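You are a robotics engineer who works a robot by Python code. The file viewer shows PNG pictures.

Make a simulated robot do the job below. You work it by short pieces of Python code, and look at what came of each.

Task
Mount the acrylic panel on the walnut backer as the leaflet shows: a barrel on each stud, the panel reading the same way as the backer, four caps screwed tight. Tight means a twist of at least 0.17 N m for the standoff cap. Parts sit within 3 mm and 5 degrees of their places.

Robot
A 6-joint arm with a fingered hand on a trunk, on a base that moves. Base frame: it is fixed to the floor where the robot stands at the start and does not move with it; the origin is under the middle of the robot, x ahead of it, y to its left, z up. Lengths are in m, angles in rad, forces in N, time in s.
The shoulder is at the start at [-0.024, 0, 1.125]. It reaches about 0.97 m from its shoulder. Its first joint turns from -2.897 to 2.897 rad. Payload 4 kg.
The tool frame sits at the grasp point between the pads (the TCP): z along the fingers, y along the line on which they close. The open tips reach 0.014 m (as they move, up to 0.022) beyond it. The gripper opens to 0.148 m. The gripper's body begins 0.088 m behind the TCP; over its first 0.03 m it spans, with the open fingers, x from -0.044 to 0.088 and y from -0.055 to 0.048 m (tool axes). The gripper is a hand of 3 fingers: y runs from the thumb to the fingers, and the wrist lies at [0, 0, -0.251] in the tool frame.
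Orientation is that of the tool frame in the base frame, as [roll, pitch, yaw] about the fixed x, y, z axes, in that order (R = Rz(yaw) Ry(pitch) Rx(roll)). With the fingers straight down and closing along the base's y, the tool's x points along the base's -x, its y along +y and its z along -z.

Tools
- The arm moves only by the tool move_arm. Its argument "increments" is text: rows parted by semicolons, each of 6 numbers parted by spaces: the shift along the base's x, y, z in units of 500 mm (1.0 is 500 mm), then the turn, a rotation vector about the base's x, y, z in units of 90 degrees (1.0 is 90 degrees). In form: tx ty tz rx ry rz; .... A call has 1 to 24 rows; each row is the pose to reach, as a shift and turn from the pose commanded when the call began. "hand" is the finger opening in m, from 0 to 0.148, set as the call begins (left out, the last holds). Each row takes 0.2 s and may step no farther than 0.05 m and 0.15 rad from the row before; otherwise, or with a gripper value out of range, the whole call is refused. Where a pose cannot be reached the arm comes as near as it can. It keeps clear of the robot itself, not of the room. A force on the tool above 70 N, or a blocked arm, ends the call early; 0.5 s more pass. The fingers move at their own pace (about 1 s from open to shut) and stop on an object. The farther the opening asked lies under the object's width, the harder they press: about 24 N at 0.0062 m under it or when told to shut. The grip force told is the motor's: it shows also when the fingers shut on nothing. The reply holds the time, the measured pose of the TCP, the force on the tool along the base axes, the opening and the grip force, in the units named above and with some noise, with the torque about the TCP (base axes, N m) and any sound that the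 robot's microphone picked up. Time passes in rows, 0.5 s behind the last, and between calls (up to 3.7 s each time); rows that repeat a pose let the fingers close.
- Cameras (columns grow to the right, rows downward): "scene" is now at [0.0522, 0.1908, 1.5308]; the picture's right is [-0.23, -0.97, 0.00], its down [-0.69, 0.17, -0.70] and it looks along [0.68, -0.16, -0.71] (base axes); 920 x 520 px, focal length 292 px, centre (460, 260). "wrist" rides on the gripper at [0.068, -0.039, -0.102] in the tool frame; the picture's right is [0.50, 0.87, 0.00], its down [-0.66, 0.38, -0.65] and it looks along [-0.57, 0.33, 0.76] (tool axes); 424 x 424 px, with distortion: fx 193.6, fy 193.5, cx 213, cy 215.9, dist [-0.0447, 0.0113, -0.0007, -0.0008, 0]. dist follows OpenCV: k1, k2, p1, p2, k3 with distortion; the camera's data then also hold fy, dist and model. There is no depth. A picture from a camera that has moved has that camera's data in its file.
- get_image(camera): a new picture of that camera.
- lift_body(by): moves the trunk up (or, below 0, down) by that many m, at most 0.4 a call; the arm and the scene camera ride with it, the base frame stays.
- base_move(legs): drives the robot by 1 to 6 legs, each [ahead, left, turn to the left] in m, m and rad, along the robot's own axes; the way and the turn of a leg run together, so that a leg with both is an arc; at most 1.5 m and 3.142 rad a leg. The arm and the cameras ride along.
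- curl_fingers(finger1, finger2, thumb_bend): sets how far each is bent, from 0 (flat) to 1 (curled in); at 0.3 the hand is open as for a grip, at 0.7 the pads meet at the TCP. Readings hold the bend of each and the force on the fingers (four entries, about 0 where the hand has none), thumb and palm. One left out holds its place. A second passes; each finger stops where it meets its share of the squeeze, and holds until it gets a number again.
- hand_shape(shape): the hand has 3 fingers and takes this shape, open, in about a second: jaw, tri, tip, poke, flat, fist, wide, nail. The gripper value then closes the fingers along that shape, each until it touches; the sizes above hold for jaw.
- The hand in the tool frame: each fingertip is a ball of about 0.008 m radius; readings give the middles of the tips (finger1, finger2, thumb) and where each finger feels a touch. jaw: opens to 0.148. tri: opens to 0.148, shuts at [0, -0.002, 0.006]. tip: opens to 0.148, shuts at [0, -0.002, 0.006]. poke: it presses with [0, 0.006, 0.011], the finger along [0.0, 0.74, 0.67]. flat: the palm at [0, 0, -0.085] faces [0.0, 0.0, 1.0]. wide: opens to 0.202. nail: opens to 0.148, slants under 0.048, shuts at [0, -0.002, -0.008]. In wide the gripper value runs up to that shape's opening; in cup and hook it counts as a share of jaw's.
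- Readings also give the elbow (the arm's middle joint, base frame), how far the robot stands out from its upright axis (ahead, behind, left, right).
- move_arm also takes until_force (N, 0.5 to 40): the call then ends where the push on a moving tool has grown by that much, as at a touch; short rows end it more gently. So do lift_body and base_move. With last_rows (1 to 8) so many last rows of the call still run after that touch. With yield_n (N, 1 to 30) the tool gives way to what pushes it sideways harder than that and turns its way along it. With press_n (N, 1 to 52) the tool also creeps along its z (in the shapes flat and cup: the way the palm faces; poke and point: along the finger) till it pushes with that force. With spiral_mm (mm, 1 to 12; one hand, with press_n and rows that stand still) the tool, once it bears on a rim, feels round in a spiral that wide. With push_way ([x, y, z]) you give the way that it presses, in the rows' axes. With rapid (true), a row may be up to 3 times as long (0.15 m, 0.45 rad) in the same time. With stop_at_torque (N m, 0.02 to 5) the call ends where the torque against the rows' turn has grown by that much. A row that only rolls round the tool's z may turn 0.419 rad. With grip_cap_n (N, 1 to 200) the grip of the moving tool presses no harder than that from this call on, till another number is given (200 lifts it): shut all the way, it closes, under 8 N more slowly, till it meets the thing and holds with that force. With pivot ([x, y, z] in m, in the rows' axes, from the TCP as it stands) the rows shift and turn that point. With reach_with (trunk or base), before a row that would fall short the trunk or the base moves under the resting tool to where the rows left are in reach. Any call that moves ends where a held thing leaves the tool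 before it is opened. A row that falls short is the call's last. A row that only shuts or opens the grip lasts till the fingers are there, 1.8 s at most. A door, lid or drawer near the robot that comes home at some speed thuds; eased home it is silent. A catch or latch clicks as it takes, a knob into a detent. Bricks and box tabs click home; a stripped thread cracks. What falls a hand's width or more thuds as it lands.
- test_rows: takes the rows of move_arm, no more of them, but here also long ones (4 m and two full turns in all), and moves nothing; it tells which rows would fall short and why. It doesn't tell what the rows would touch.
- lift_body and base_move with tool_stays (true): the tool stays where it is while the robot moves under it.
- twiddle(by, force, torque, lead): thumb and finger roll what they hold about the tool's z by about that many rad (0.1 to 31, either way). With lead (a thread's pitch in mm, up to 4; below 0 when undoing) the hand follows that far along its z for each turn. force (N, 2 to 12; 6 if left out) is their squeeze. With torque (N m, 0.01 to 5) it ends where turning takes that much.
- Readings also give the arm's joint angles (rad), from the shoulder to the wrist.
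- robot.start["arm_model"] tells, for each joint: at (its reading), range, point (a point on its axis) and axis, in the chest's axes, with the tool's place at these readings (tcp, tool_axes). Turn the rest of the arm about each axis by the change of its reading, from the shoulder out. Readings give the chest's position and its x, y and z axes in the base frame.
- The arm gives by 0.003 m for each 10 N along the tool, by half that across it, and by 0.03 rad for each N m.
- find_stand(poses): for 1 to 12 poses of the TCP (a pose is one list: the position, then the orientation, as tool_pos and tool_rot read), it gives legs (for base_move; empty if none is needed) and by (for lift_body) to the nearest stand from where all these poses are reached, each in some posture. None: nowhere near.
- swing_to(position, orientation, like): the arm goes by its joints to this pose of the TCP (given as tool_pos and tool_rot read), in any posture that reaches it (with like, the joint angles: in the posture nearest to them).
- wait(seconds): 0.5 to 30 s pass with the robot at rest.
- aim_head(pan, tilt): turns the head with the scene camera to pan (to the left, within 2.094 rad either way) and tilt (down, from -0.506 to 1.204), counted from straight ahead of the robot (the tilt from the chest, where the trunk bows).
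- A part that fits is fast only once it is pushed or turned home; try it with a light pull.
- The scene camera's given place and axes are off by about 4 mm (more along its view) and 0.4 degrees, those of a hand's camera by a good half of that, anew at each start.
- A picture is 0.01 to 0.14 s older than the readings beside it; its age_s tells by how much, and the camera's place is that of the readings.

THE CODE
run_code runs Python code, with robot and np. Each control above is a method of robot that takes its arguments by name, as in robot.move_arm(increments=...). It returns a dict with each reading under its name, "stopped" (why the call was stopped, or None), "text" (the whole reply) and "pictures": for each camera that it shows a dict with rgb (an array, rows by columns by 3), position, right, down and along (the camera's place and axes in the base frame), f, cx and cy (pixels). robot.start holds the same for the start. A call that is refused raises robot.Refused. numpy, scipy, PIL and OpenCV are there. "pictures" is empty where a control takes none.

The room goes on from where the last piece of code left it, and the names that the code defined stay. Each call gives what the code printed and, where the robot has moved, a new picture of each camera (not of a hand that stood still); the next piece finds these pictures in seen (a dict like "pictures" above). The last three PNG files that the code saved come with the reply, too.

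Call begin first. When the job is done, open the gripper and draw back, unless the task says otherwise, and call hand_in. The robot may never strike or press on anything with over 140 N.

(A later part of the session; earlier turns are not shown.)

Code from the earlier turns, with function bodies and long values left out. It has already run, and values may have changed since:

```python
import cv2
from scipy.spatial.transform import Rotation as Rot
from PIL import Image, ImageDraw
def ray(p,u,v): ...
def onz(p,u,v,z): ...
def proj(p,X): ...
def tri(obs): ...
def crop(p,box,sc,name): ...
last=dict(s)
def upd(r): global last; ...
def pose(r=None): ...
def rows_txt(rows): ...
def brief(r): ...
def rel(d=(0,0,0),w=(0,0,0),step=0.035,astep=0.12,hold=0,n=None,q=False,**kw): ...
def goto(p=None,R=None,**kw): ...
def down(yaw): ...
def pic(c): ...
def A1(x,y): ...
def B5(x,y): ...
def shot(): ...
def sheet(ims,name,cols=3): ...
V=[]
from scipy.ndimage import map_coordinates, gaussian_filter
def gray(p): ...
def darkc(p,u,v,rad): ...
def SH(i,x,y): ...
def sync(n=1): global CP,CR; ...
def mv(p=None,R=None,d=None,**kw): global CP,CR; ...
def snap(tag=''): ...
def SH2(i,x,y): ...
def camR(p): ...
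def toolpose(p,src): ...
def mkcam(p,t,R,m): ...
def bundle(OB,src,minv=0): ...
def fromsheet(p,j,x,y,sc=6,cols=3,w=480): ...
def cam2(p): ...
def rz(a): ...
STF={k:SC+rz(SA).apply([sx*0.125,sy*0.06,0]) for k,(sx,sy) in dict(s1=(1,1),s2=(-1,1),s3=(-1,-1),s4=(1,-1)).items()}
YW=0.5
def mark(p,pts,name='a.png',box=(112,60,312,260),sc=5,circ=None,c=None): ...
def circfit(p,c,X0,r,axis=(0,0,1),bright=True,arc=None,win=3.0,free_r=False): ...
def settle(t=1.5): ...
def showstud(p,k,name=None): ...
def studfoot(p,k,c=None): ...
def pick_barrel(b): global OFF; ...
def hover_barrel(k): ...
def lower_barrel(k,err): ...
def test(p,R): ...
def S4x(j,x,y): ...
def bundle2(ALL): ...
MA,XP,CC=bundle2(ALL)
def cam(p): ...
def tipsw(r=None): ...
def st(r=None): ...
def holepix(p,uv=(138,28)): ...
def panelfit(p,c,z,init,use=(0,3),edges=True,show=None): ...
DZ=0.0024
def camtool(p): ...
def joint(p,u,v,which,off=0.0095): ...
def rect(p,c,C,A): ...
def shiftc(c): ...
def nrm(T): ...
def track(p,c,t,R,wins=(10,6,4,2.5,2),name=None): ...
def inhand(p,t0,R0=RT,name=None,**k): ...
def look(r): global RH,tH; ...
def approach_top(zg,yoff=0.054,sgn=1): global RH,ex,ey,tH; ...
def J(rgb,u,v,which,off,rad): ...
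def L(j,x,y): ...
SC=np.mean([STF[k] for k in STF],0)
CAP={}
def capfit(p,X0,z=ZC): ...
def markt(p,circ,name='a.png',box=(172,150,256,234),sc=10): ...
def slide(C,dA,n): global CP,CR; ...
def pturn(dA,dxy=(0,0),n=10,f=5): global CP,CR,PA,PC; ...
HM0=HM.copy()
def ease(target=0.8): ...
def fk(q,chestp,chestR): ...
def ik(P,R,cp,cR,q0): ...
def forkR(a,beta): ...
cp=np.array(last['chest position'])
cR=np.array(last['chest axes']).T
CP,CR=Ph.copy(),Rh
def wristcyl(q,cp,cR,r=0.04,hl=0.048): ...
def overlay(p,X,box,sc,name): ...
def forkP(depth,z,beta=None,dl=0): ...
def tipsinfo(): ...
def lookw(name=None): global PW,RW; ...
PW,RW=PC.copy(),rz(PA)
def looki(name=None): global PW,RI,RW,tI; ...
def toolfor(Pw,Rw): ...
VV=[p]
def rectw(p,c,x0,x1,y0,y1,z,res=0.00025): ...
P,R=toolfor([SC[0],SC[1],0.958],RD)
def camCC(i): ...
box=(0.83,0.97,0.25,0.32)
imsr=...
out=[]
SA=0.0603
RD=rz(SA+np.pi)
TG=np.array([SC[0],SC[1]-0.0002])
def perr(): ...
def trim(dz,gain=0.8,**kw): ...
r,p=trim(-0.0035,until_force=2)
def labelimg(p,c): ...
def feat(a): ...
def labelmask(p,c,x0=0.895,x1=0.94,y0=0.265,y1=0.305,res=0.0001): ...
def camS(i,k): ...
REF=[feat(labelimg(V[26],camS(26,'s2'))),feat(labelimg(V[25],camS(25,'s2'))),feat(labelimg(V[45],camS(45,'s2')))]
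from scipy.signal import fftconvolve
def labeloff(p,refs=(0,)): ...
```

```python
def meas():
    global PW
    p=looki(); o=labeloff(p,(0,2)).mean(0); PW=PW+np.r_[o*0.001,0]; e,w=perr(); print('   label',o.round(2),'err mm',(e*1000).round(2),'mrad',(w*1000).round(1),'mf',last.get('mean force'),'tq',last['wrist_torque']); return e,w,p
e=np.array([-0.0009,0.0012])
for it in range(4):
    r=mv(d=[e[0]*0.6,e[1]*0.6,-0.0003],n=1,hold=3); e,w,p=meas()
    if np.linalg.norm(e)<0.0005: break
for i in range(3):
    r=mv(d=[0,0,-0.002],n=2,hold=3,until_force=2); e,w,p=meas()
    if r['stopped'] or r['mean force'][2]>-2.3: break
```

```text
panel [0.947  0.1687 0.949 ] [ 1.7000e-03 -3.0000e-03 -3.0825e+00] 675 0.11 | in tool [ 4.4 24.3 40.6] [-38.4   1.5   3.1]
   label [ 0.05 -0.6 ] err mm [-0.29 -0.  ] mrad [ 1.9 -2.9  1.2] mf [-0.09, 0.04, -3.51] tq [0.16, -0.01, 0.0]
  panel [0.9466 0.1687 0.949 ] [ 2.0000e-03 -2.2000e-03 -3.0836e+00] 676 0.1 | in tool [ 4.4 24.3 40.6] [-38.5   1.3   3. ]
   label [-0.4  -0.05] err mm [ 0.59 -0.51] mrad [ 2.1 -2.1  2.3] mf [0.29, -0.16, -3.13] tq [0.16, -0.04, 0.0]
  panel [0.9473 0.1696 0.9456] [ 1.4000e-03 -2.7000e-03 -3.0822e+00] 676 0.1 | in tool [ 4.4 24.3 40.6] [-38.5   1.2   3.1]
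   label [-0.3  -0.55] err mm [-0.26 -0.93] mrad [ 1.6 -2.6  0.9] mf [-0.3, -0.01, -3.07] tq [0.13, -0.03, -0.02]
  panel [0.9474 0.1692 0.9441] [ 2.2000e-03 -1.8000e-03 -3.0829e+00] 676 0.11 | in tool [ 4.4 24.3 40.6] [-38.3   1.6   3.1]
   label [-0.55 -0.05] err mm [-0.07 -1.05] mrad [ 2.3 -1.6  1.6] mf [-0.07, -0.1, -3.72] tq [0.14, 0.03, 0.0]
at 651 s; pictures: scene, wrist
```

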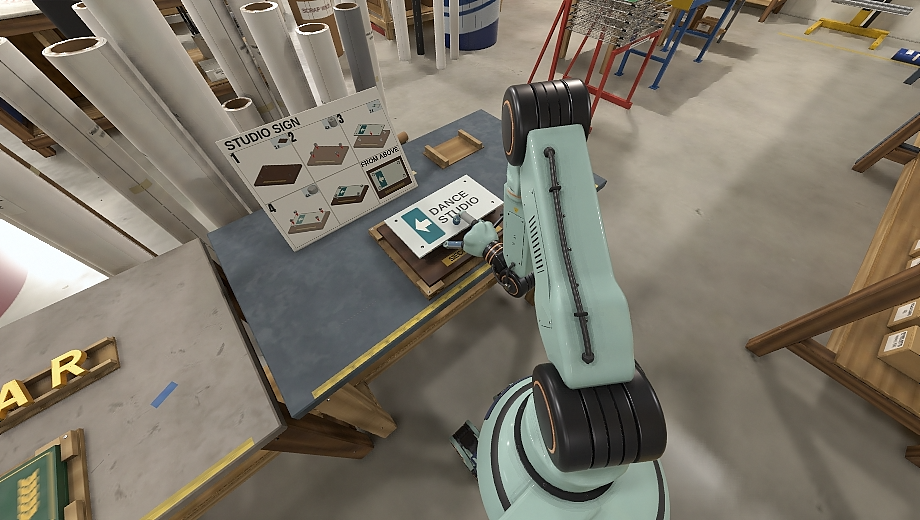

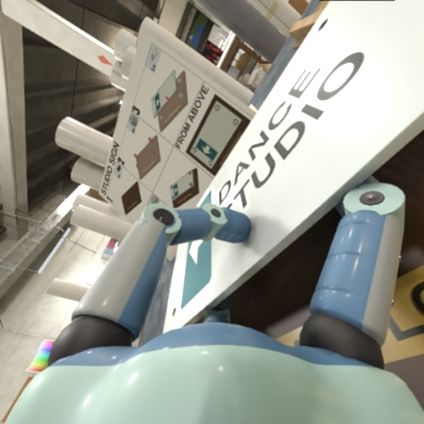

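```python
for i in range(4):
    dz=max(-0.003,0.9345-PW[2])
    if dz>-0.0006: break
    r=mv(d=[0,-0.0004 if i<2 else 0,dz],n=3,hold=3,until_force=2); p=looki(); print(r.get('mean force'),r['wrist_torque'])
    if r['stopped'] or r['mean force'][2]>-2.0: break
st()
sheet([crop(p,(294,0,354,60),10,'a.png'),crop(p,(144,280,204,340),10,'a.png')],'a.png',2)
Sx=pic('scene'); crop(Sx,(360,165,540,305),8,'b.png')
```

```text
panel [0.9466 0.1697 0.9414] [ 1.5000e-03 -2.4000e-03 -3.0829e+00] 677 0.11 | in tool [ 4.4 24.  40.5] [-38.7   1.1   3.2]
[-0.25, 0.07, -3.48] [0.1, 0.0, 0.01]
  panel [0.9462 0.1685 0.9379] [ 2.6000e-03 -2.2000e-03 -3.0819e+00] 676 0.1 | in tool [ 4.4 24.  40.5] [-38.6   0.8   3.4]
[-0.24, -0.29, -3.32] [0.14, -0.01, 0.01]
  panel [0.9475 0.1669 0.9349] [ 2.400e-03 -2.100e-03 -3.083e+00] 669 0.1 | in tool [ 4.4 24.2 40.6] [-37.9   1.7   3.4]
[-0.5, 0.14, -3.5] [0.12, 0.01, -0.09]
655.1 pos [0.9508, 0.2084, 0.9582] mf [-0.5, 0.14, -3.5] tq [0.12, 0.01, -0.09] ff [13.8, 14.7, 0.0, 0.0, 25.1, 0.0] 
   tips [[0.0501, 0.0359, 0.005], [-0.0519, 0.0345, 0.0054], [0.0003, 0.0183, -0.0144]] 
   touch [[0.0511, 0.0295, 0.0049], [-0.0516, 0.0301, 0.0049], [-0.0012, 0.0244, -0.0102]]
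at 655 s; pictures: scene, wrist, a.png, b.png
```

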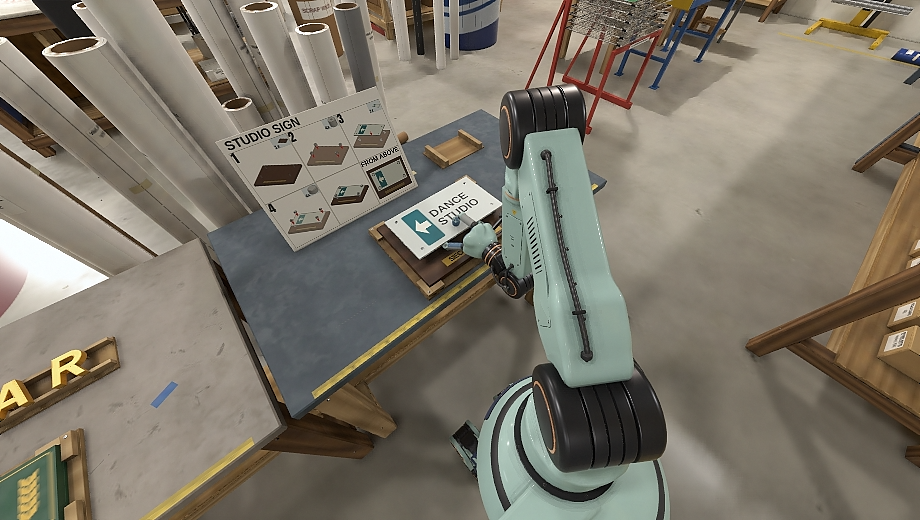

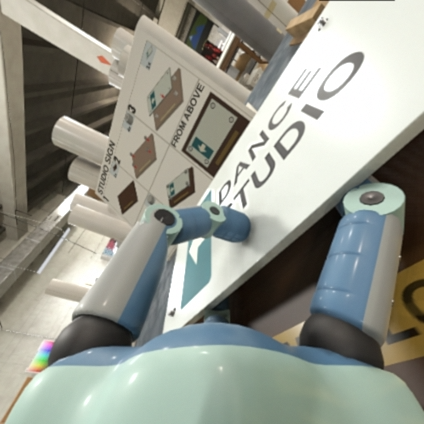

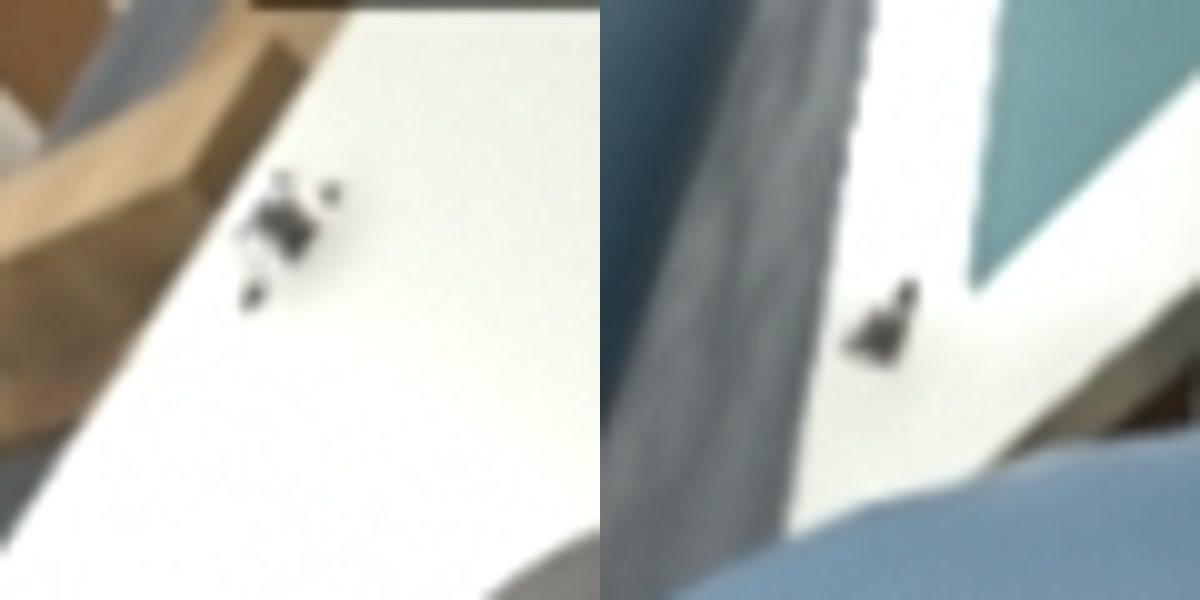

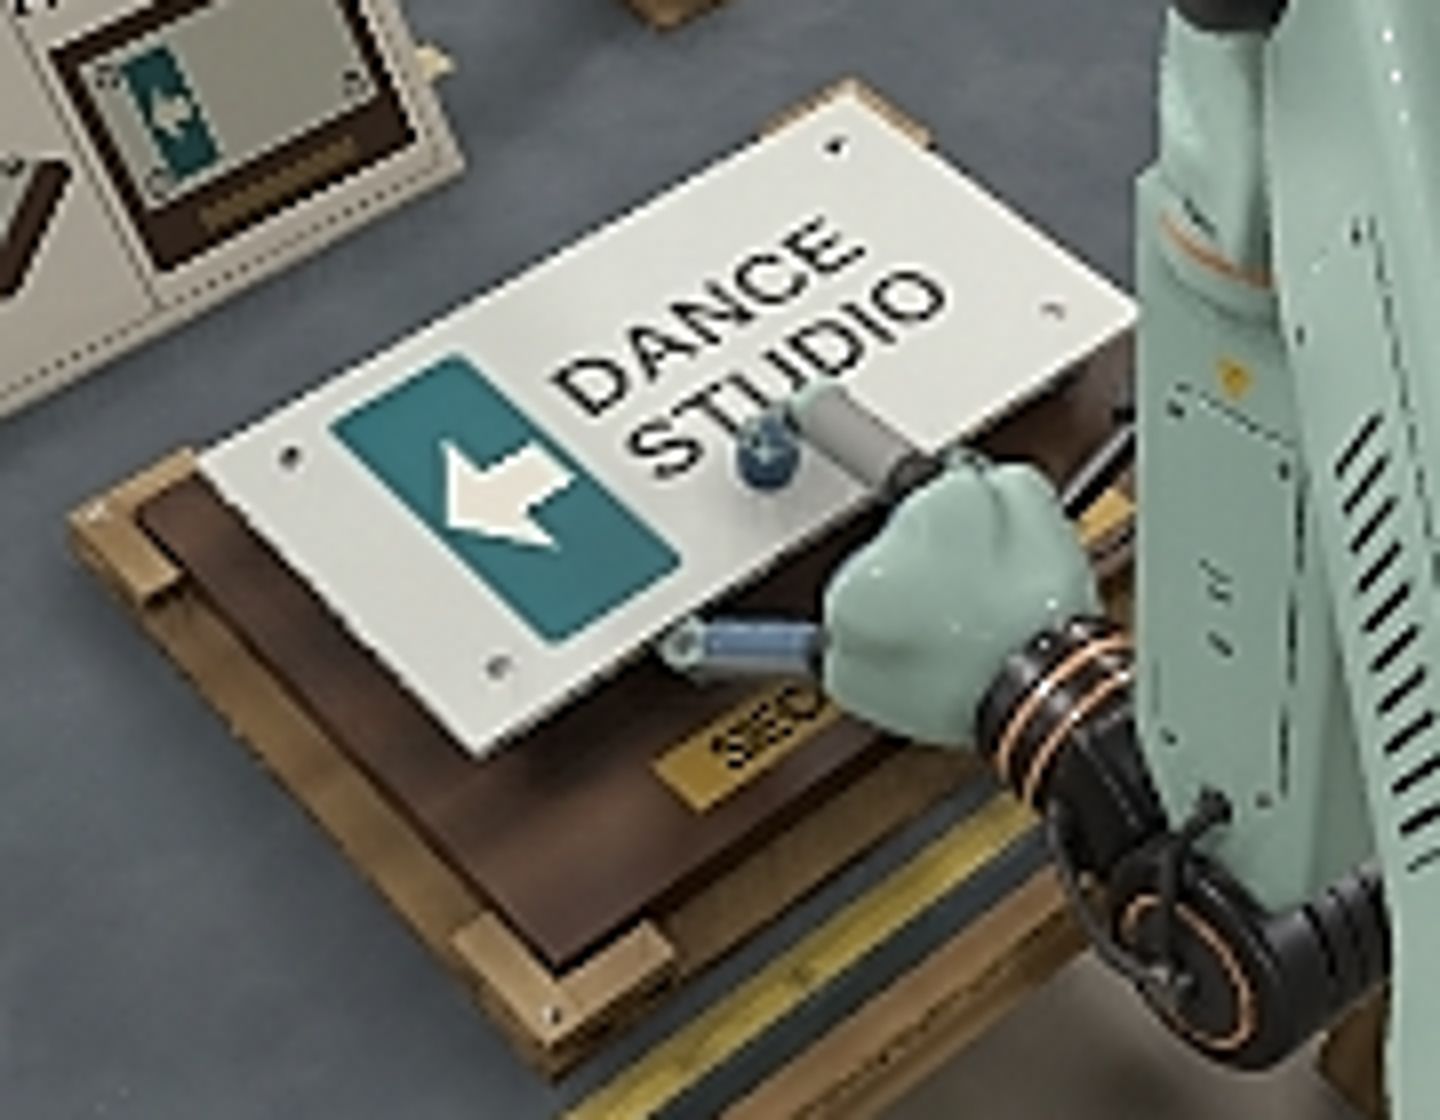

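```python
r=mv(d=[0,0.0004,-0.0022],n=3,hold=3,until_force=2.5); st(r); p=looki()
back=np.array([-np.sin(SA),np.cos(SA),0])
print(robot.test_rows(increments=rows_txt([(back*0.03,np.zeros(3)),(back*0.066,np.zeros(3)),(back*0.066+[0,0,0.03],np.zeros(3)),(back*0.066+[-0.05,0,0.06],np.zeros(3))]))['text'])
for d in (back*0.066,back*0.066+[0,0,0.04]): print(ik(CP+d,CR,cp,cR,last['joint angles']))
r=upd(robot.curl_fingers(finger1=0.36,finger2=0.36,thumb_bend=0.65)); st(r); st(settle(1.5)); PW,RW=np.array([SC[0],SC[1],0.934]),RD; p=lookw()
```

```text
656.5 pos [0.9501, 0.2089, 0.957] mf [0.21, -0.01, -3.02] tq [0.14, -0.03, -0.05] ff [14.9, 15.1, 0.0, 0.0, 27.0, 0.0] 
   tips [[0.0501, 0.0359, 0.005], [-0.0519, 0.0345, 0.0054], [0.0003, 0.0183, -0.0144]] 
   touch [[0.0507, 0.0297, 0.0054], [-0.0517, 0.0298, 0.0054], [-0.0013, 0.0243, -0.0104]]
  panel [0.947  0.1679 0.9328] [ 4.8000e-03 -5.0000e-04 -3.0834e+00] 669 0.1 | in tool [ 4.4 24.2 40.6] [-36.1   1.6   4. ]
every row is in reach
fingertips at the last pose, as now bent (base frame): [[0.846, 0.269, 0.981], [0.949, 0.272, 0.982], [0.896, 0.291, 0.999]]
(array([ 0.68311097,  0.91962545,  0.        ,  2.4981511 ,  2.38614599,
        1.91767803, -0.19464411]), np.float64(7.595927287501967e-14), np.float64(0.06747889910153493))
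(array([ 0.69598116,  0.77880199,  0.        ,  2.56151217,  2.39032023,
        1.8590903 , -0.14119767]), np.float64(1.7754303853674274e-14), np.float64(0.00411783386214859))
657.8 pos [0.9502, 0.2092, 0.9568] mf [0.24, 0.34, -1.81] tq [-0.03, 0.04, 0.02] ff [0.3, 1.3, 0.0, 0.0, 0.1, 0.1] 
   tips [[0.0539, 0.0366, 0.0062], [-0.0545, 0.0355, 0.006], [0.0002, -0.0262, 0.0108]] 
   touch [[0.0577, 0.0286, -0.0399], [-0.0596, 0.0284, -0.043], None]
659.3 pos [0.9499, 0.2088, 0.9568] mf [-0.01, 0.2, -1.56] tq [-0.09, 0.07, 0.01] ff [0.4, 1.2, 0.1, 0.0, 0.1, 0.0] 
   tips [[0.0698, 0.0407, 0.0031], [-0.0678, 0.039, 0.0047], [-0.0004, -0.0253, 0.0095]] 
   touch [[0.0647, 0.0291, -0.0391], [-0.063, 0.0289, -0.044], None]
  panel [0.9469 0.1678 0.933 ] [ 6.0000e-04  4.0000e-04 -3.0838e+00] 670 0.11 | in tool [ 4.5 23.7 40.6]
at 659 s; pictures: scene, wrist
```

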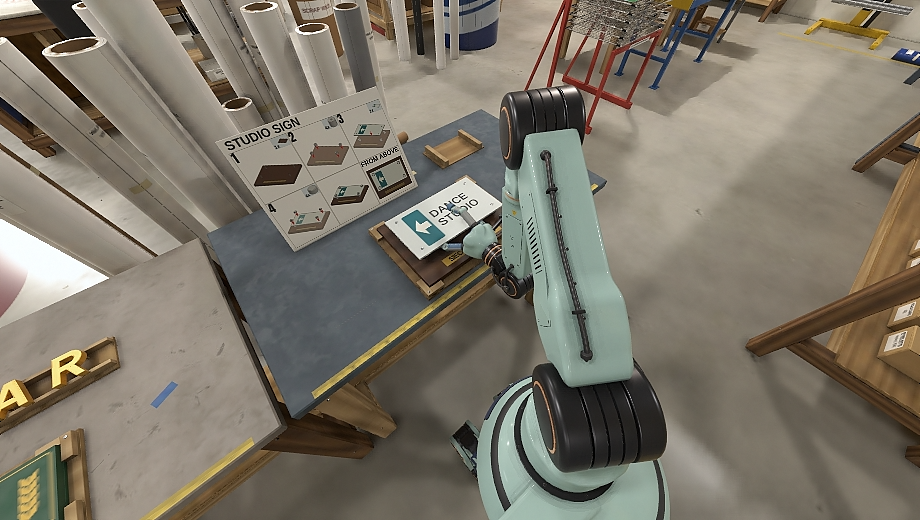

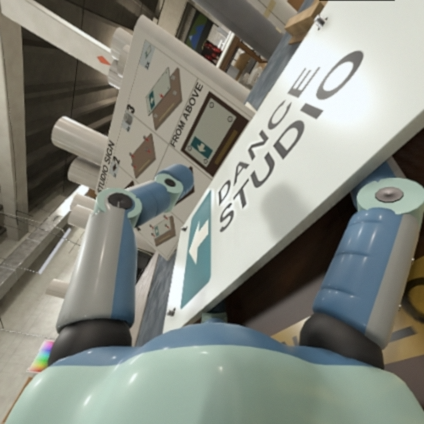

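```python
for i in range(3):
    r=mv(d=back*0.02+[-0.001,0,0.0005],step=0.003,hold=1,until_force=4); st(r); tipsinfo=None
    T=tipsw(); print('  tips',[[round(float(x),4) for x in ((t-SC)@back-0.082,t[2])] for t in T])
    if r['stopped']: break
p=lookw()
```

```text
661.0 pos [0.949, 0.229, 0.9575] mf None tq [-0.02, 0.01, -0.03] ff [0.7, 1.1, 0.1, 0.1, 0.0, 0.1] 
   tips [[0.0516, 0.0376, 0.0066], [-0.0533, 0.0365, 0.0067], [-0.0002, -0.0258, 0.0107]] 
   touch [[0.0522, 0.0296, 0.007], [-0.0527, 0.0298, 0.0074], None]
  tips [[-0.0268, 0.9201], [-0.0305, 0.9209], [-0.032, 0.9834]]
662.8 pos [0.9459, 0.2484, 0.9578] mf None tq [0.02, 0.01, 0.02] ff [0.7, 1.0, 0.0, 0.0, 0.1, 0.0] 
   tips [[0.052, 0.0381, 0.0073], [-0.0535, 0.0375, 0.0073], [-0.0002, -0.0258, 0.0107]] 
   touch [[0.0517, 0.0306, 0.0073], [-0.0531, 0.0296, 0.0069], None]
  tips [[-0.0078, 0.9199], [-0.0115, 0.9202], [-0.0125, 0.9837]]
{'t': 664.5, 'tool_pos': [0.9466, 0.2641, 0.9584], 'tool_rot': [-1.563, -0.003, -3.116], 'wrist_force': [-0.8, 0.5, -1.2], 'wrist_torque': [0.04, 0.03, 0.06], 'finger_gap': 0.0654, 'gripper_force': 0.3, 'stopped': 'stopped in row 7: the held thing left the tool; the commanded pose is now the measured one'}
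   ['touch: [-, [-0.0531, 0.0313, 0.0122], -]', "joints allow a turn about the tool's z of: [3.142, -2.793]", 'stopped in row 7: the held thing left the tool; the commanded pose is now the measured one']
664.5 pos [0.9466, 0.2641, 0.9584] mf None tq [0.04, 0.03, 0.06] ff [0.0, 0.8, 0.0, 0.0, 0.1, 0.0] 
   tips [[0.0517, 0.0371, 0.0065], [-0.0539, 0.0354, 0.0066], [-0.0008, -0.0249, 0.0096]] 
   touch [None, [-0.0531, 0.0313, 0.0122], None]
  tips [[0.0086, 0.9215], [0.0049, 0.9229], [0.0042, 0.9834]]
  panel [0.9478 0.1694 0.9326] [ 4.6000e-03  1.8000e-03 -3.0872e+00] 726 0.2 | in tool [ 1.  25.9 95.3]
at 665 s; pictures: scene, wrist
```

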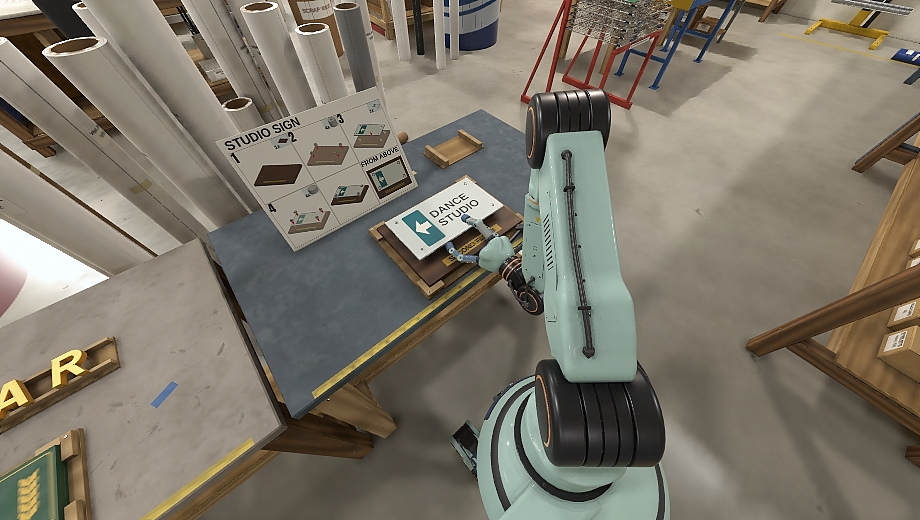

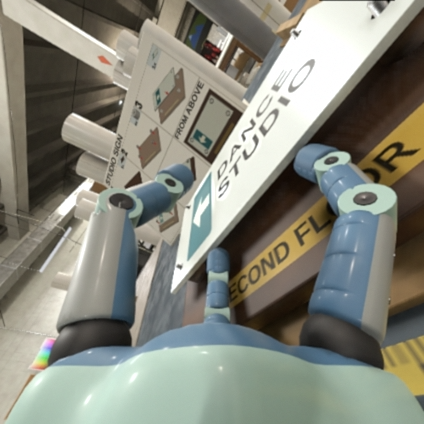

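```python
r=mv(d=back*0.013+[-0.02,0,0],step=0.003,hold=2,until_force=4); st(r)
T=tipsw(); print('  tips',[[round(float(x),4) for x in ((t-SC)@back-0.082,t[2])] for t in T])
if min((T[:2]-SC)@back-0.082)>0.013:
    r=mv(d=[-0.05,0.0,0.045],step=0.005,until_force=3); st(r)
    r=mv([0.78,0.24,1.08],forkR(0.0,0.15),step=0.02); st(r); print(r['joint angles'])
```

```text
666.9 pos [0.9244, 0.2779, 0.9587] mf [0.39, 0.36, 0.09] tq [-0.01, 0.01, 0.0] ff [0.0, 0.1, 0.0, 0.0, 0.0, 0.0] 
   tips [[0.0517, 0.0371, 0.0065], [-0.0539, 0.0354, 0.0066], [0.0001, -0.0175, 0.0062]] 
   touch None
  tips [[0.0237, 0.9218], [0.02, 0.9232], [0.0227, 0.9762]]
670.2 pos [0.8745, 0.2767, 1.0026] mf None tq [0.01, -0.01, -0.02] ff [0.0, 0.1, 0.1, 0.0, 0.0, 0.0] 
   tips [[0.0517, 0.0371, 0.0065], [-0.0539, 0.0354, 0.0066], [0.0001, -0.0175, 0.0062]] 
   touch None
672.0 pos [0.7793, 0.24, 1.081] mf None tq [0.01, 0.01, -0.01] ff [0.1, 0.1, 0.0, 0.0, 0.1, 0.0] 
   tips [[0.0517, 0.0371, 0.0065], [-0.0539, 0.0354, 0.0066], [0.0001, -0.0175, 0.0062]] 
   touch None
[0.979, 0.482, 0.0, 2.199, 2.105, 1.311, 0.389]
at 672 s; pictures: scene, wrist
```

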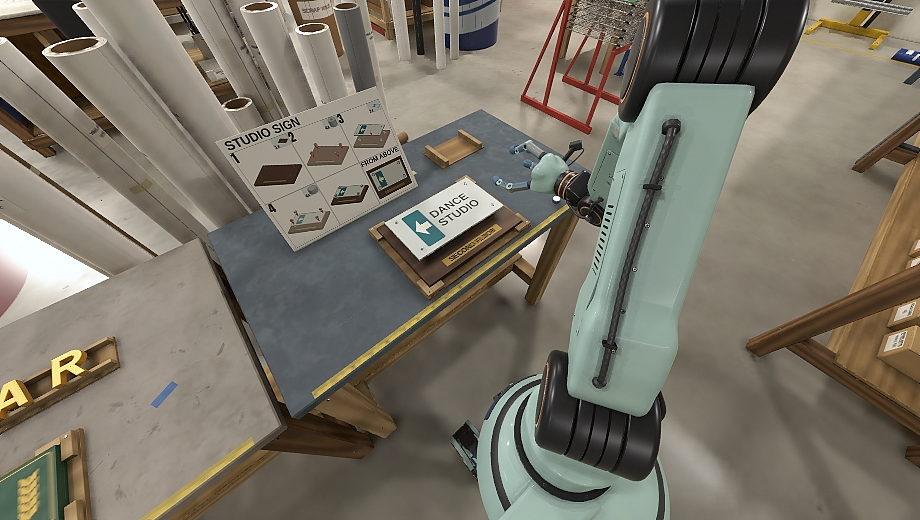

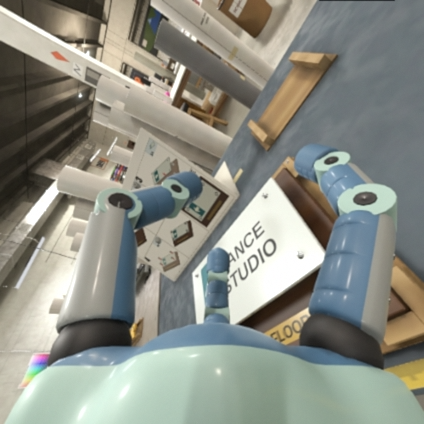

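```python
upd(robot.hand_shape(shape='jaw'))
mv([0.76,0.16,1.16],step=0.03)
Ph=np.array([0.85,0.22,1.16]);Rh=down(0.5)
q2,e2,m2=ik(Ph,Rh,cp,cR,[0.5,0.25,0,1.45,0,1.3,-1.0]); print(q2,e2)
r=upd(robot.swing_to(position=Ph.tolist(),orientation=Rh.as_euler('xyz').tolist(),like=q2.tolist())); print(r['joint angles'],r['stopped'])
r=upd(robot.base_move(legs=[[0,-0.33,0],[0.125,0,0]],until_force=10)); print(r['stopped'],r['robot x, y, heading'])
upd(robot.aim_head(pan=0.0,tilt=1.15)); sync(2)
HM=HM0.copy()
mv([SC[0],SC[1]+0.01,1.02],down(1.06)); settle(2.5)
p=snap('P'); t,R,n,e=track(p,cam(p),np.array([SC[0],SC[1],0.933]),RD); print(t,R.as_euler('xyz'),n,e)
mark(p,[],box=(0,0,424,424),sc=3,circ=[(STF[k],0.003) for k in STF])
```

```text
[ 0.52044806  0.36010263  0.          1.29157806  0.06700844  1.375171
 -1.0298396 ] 1.7491221604952256e-10
[0.522, 0.361, 0.0, 1.288, 0.07, 1.381, -1.03] None
None [0.7744, 0.5609, -1.579]
89 read-cmd [ 2.7 -0.6 -1.7] [-1.5  1.5 -0. ] cam-cmd [ 1.8 -1.  -4.1]
[0.94676787 0.16851862 0.93357757] [ 5.77477472e-04  8.98069647e-04 -3.08665848e+00] 950 0.09938440465303144
at 696 s; pictures: scene, wrist, a.png
```

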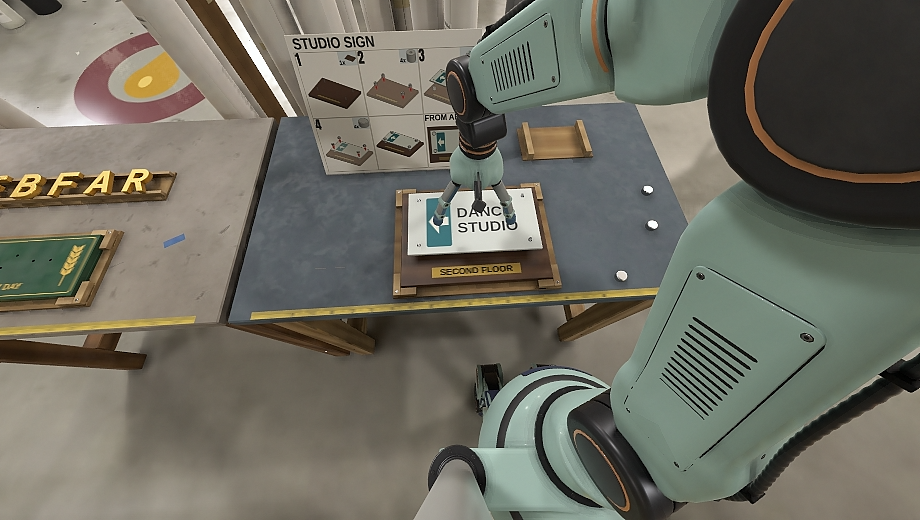

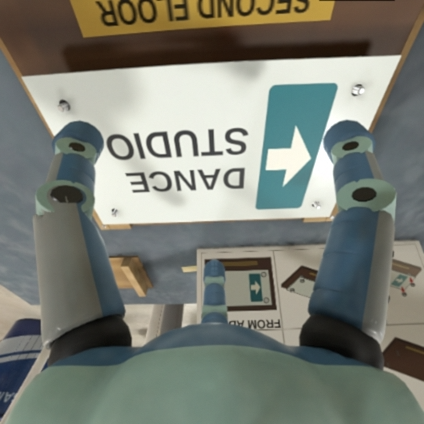

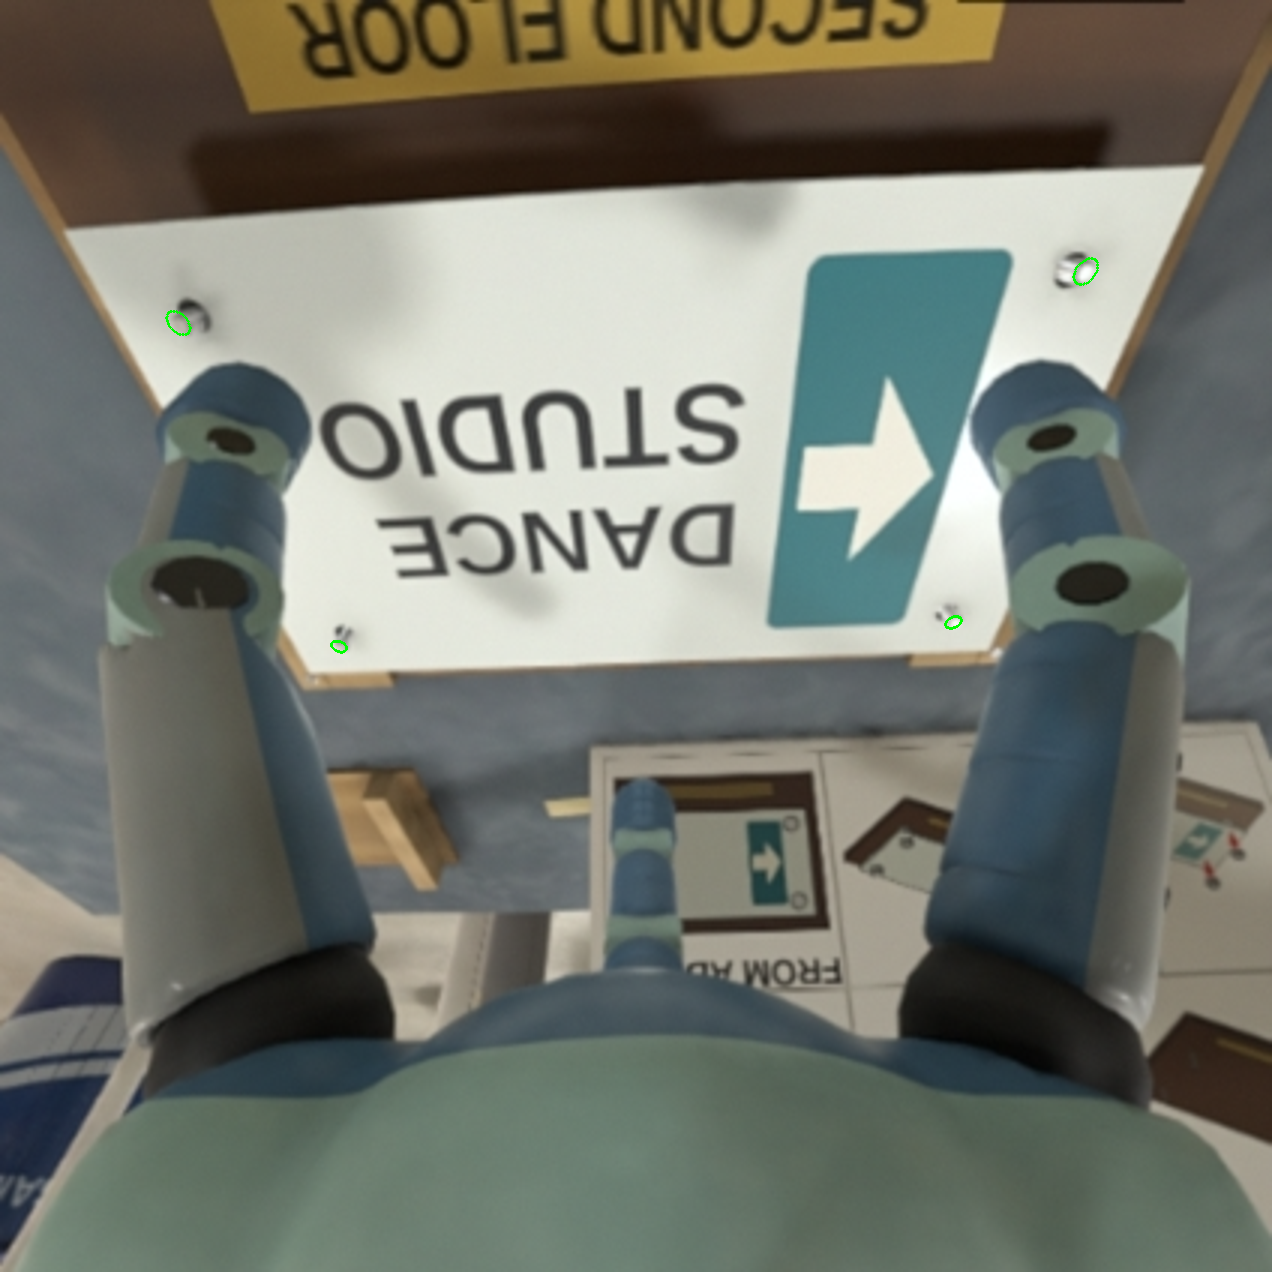

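```python
print(CP, CAP, STF)
from PIL import Image
p=robot.get_image(camera='scene'); 
print(p.keys())
Image.fromarray(p['pictures']['scene']['rgb']).resize((1840,1040)).save('a.png')
```

```text
[0.94677581 0.17833884 1.02      ] {'c1': array([0.60601549, 0.29360466, 0.88937042]), 'c2': array([0.47862965, 0.29263275, 0.8896344 ]), 'c3': array([0.48144825, 0.05137397, 0.8905451 ]), 'c4': array([0.4976909 , 0.15816495, 0.8895    ])} {'s1': array([1.06832416, 0.23565638, 0.94050668]), 's2': array([0.81841294, 0.22080873, 0.94062232]), 's3': array([0.82566958, 0.10117787, 0.94108989]), 's4': array([1.07469654, 0.11571236, 0.94075801])}
dict_keys(['stopped', 'text', 'taken', 'pictures'])
at 696 s; pictures: a.png
```

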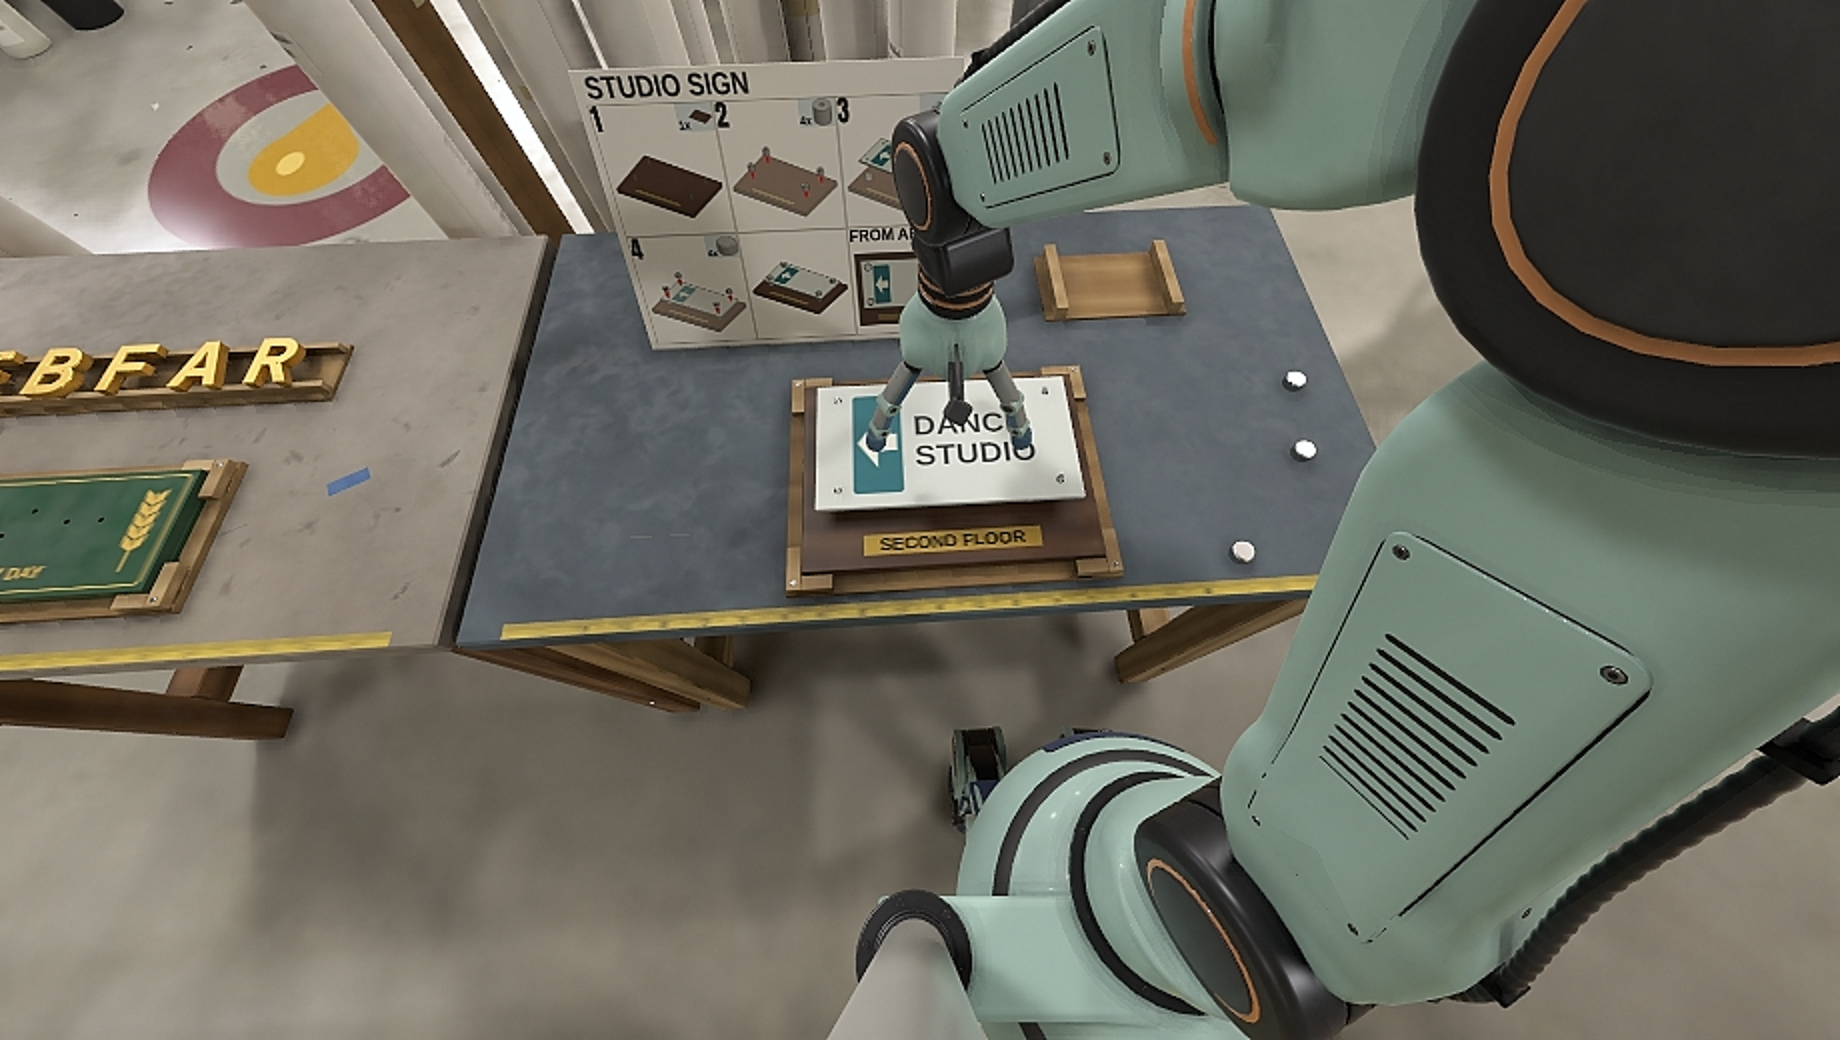

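```python
r=upd(robot.hand_shape(shape='tip')); print(r['text'])
r=mv(p=[CAP['c1'][0],CAP['c1'][1],1.02],R=down(YW),hand=0.036)
r=mv(p=[CAP['c1'][0],CAP['c1'][1],0.935]); settle(2)
p=snap('c1'); X,rr,e=capfit(p,CAP['c1']); print(X,rr,e); st()
mark(p,[X],circ=[(X,rr)],box=(112,60,312,260))
```

```text
t: 696.5
tool_pos: [0.9495, 0.1777, 1.0183]
tool_rot: [-3.141, 0.002, 1.06]
wrist_force: [-0.2, 0.0, 0.1]
wrist_torque: [0.0, -0.01, -0.04]
finger_gap: 0.1476
gripper_force: 0.0
shape: tip
bend: [0.3, 0.3, 0.3]
finger forces: [0.1, 0.0, 0.0, 0.0, 0.0, 0.0]
fingertips: [[0.071, 0.0413, 0.006], [-0.0714, 0.041, 0.006], [0.0002, -0.0818, 0.0061]]
joint angles: [-0.433, 0.215, 0.0, 1.955, -0.075, 0.853, -0.583]
elbow: [0.8216, 0.4328, 1.4682]
trunk travel left (down, up): [-0.275, 0.042]
robot x, y, heading: [0.7744, 0.5612, -1.579]
stands out: [0.474, 0.278, 0.335, 0.26]
chest position: [0.7746, 0.6145, 1.1288]
chest axes: [[-0.0046, -0.9912, -0.1321], [1.0, -0.0046, 0.0], [-0.0006, -0.1321, 0.9912]]
head pan, tilt: [0.0, 1.152]
90 read-cmd [-0.8 -0.1 -0.9] [ 0.4 -2.   2. ] cam-cmd [-0.   0.1  0.1]
[0.60547023 0.29193231 0.8895    ] 0.012439506711790112 0.00011877410967926511
702.7 pos [0.6052, 0.2935, 0.9341] mf [-0.29, 0.03, 0.15] tq [0.02, -0.02, 0.01] ff [0.1, 0.0, 0.1, 0.1, 0.0, 0.1] 
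   tips [[0.0225, 0.0135, 0.0066], [-0.0222, 0.013, 0.0064], [0.0006, -0.026, 0.0065]] 
   touch None
at 703 s; pictures: scene, wrist, a.png
```

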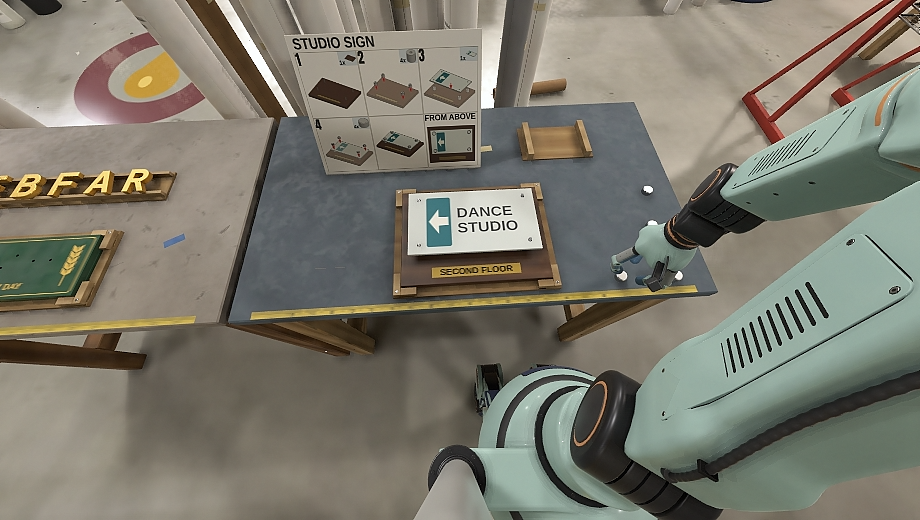

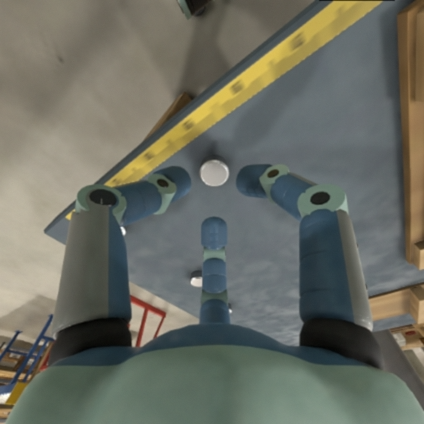

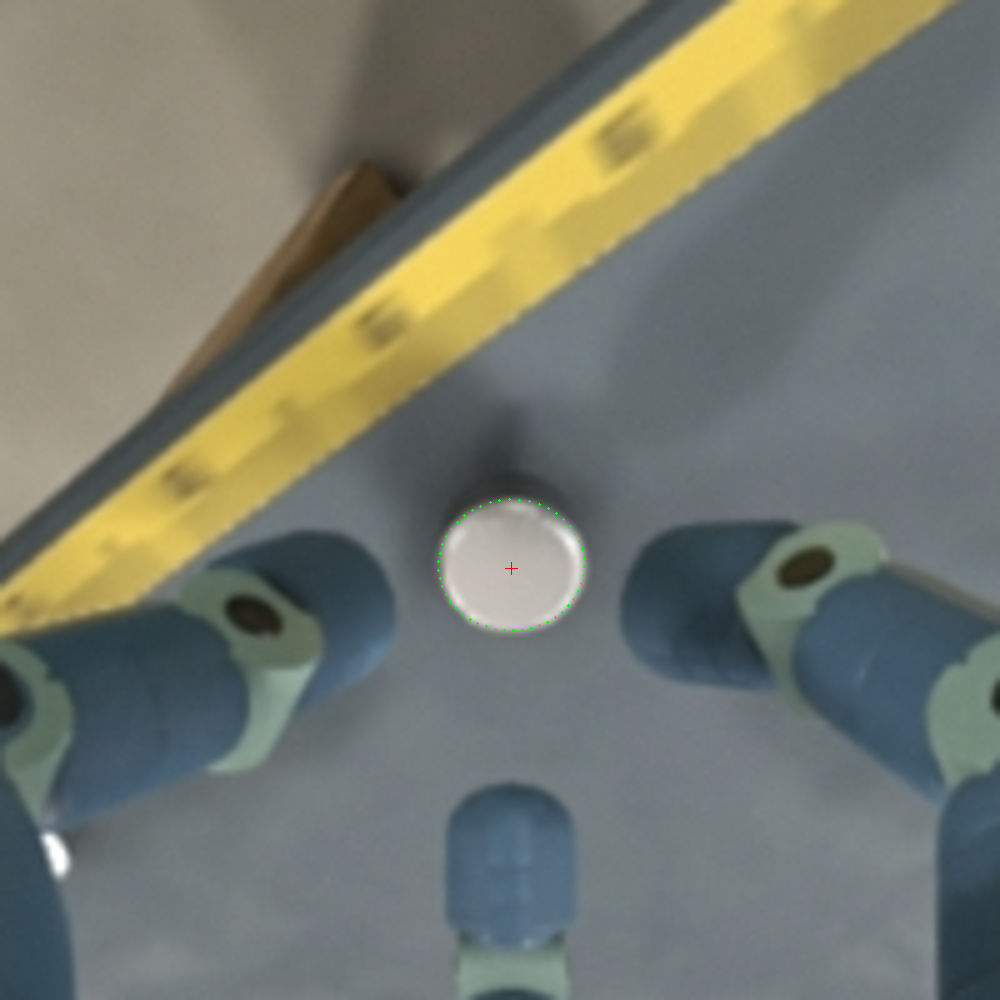

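```python
def pickcap(k,up=0.001):
    X=CAP[k]
    mv(p=[X[0],X[1],0.908],step=0.01); settle(1)
    p=snap(k); X,rr,e=capfit(p,X); t,R=toolpose(p,'avg'); print('cap',X,rr,e,'tool',t)
    assert abs(rr-0.0124)<0.001 and np.linalg.norm(X[:2]-t[:2])<0.004
    CAP[k]=X
    mv(d=[X[0]-t[0],X[1]-t[1],-0.008],step=0.004)
    r=mv(d=[0,0,-0.008],step=0.001,until_force=2.5); st(r)
    mv(d=[0,0,up],hold=1); settle(0.5); st()
    r=mv(d=[0,0,0],hand=0,grip_cap_n=8,hold=5); brief(r); st(r)
CAP['c1']=X
pickcap('c1')
r=mv(d=[0,0,0.024],step=0.008,hold=2); brief(r); st(r)
p=snap('c1 held'); Xc,rr,e=circfit(p,camtool(p),[0,0,0.005],0.0123,win=4); print(Xc,rr,e); markt(p,[(Xc,rr)])
```

```text
91 read-cmd [ 0.5 -0.2 -1.7] [ 0.6 -1.9  2. ] cam-cmd [ 0.2  0.3 -2. ]
cap [0.60515484 0.29135642 0.8895    ] 0.011738400707485216 0.00019149246709670477 tool [0.60615961 0.2918004  0.90598395]
{'t': 708.0, 'tool_pos': [0.6051, 0.2909, 0.8951], 'tool_rot': [3.14, -0.002, 0.502], 'wrist_force': [-0.1, 0.1, 0.6], 'wrist_torque': [0.0, 0.0, 0.03], 'finger_gap': 0.0375, 'gripper_force': 0.1, 'stopped': "stopped in row 7: the force on the tool changed by as much as was asked; the commanded pose now lies on the row's line, as far along as the tool got"}
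   ['touch: [-, [-0.0215, 0.0117, 0.015], -]', "joints allow a turn about the tool's z of: [4.189, -1.745]", "stopped in row 7: the force on the tool changed by as much as was asked; the commanded pose now lies on the row's line, as far along as the tool got"]
708.0 pos [0.6051, 0.2909, 0.8951] mf None tq [0.0, 0.0, 0.03] ff [0.0, 0.5, 0.1, 0.0, 0.0, 0.0] 
   tips [[0.0227, 0.0116, 0.0066], [-0.0222, 0.013, 0.0064], [0.0006, -0.026, 0.0065]] 
   touch [None, [-0.0215, 0.0117, 0.015], None]
708.9 pos [0.6042, 0.2901, 0.8961] mf [0.03, -0.25, 0.16] tq [0.05, 0.01, 0.0] ff [0.1, 0.1, 0.1, 0.0, 0.1, 0.1] 
   tips [[0.0227, 0.0116, 0.0066], [-0.0222, 0.013, 0.0064], [0.0006, -0.026, 0.0065]] 
   touch None
{'t': 711.1, 'tool_pos': [0.6042, 0.2901, 0.896], 'tool_rot': [-3.142, -0.002, 0.502], 'wrist_force': [-0.8, -0.5, 0.1], 'wrist_torque': [0.0, 0.0, -0.01], 'finger_gap': 0.0224, 'gripper_force': 5.7, 'stopped': None}
   ['mean force: [-0.08, 0.05, 0.19]', 'touch: [[0.0125, 0.0052, 0.0057], [-0.0096, 0.0045, 0.0061], [0.0001, -0.013, 0.0053]]', "joints allow a turn about the tool's z of: [4.189, -1.745]"]
711.1 pos [0.6042, 0.2901, 0.896] mf [-0.08, 0.05, 0.19] tq [0.0, 0.0, -0.01] ff [5.1, 4.4, 0.0, 0.0, 5.0, 0.0] 
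   tips [[0.0167, 0.0089, 0.0059], [-0.0139, 0.0085, 0.0048], [-0.0001, -0.0196, 0.0053]] 
   touch [[0.0125, 0.0052, 0.0057], [-0.0096, 0.0045, 0.0061], [0.0001, -0.013, 0.0053]]
{'t': 712.2, 'tool_pos': [0.6053, 0.2914, 0.9207], 'tool_rot': [-3.142, -0.002, 0.502], 'wrist_force': [-0.4, 0.3, 0.0], 'wrist_torque': [-0.01, 0.01, -0.03], 'finger_gap': 0.0224, 'gripper_force': 5.9, 'stopped': None}
   ['mean force: [0.39, -0.03, -0.38]', 'touch: [[0.0125, 0.0062, 0.0054], [-0.0091, 0.0048, 0.0063], [0.0001, -0.0136, 0.0046]]', "joints allow a turn about the tool's z of: [4.189, -1.745]"]
712.2 pos [0.6053, 0.2914, 0.9207] mf [0.39, -0.03, -0.38] tq [-0.01, 0.01, -0.03] ff [5.1, 4.4, 0.0, 0.0, 4.8, 0.0] 
   tips [[0.0167, 0.0089, 0.0059], [-0.0139, 0.0085, 0.0048], [-0.0001, -0.0196, 0.0053]] 
   touch [[0.0125, 0.0062, 0.0054], [-0.0091, 0.0048, 0.0063], [0.0001, -0.0136, 0.0046]]
92 read-cmd [0.2 0.4 0.5] [1.  0.6 0. ] cam-cmd [0.2 0.9 0.9]
[4.44785609e-05 2.89637767e-04 5.00000000e-03] 0.011625630898474817 0.00017740448389445655
at 713 s; pictures: scene, wrist, a.png
```

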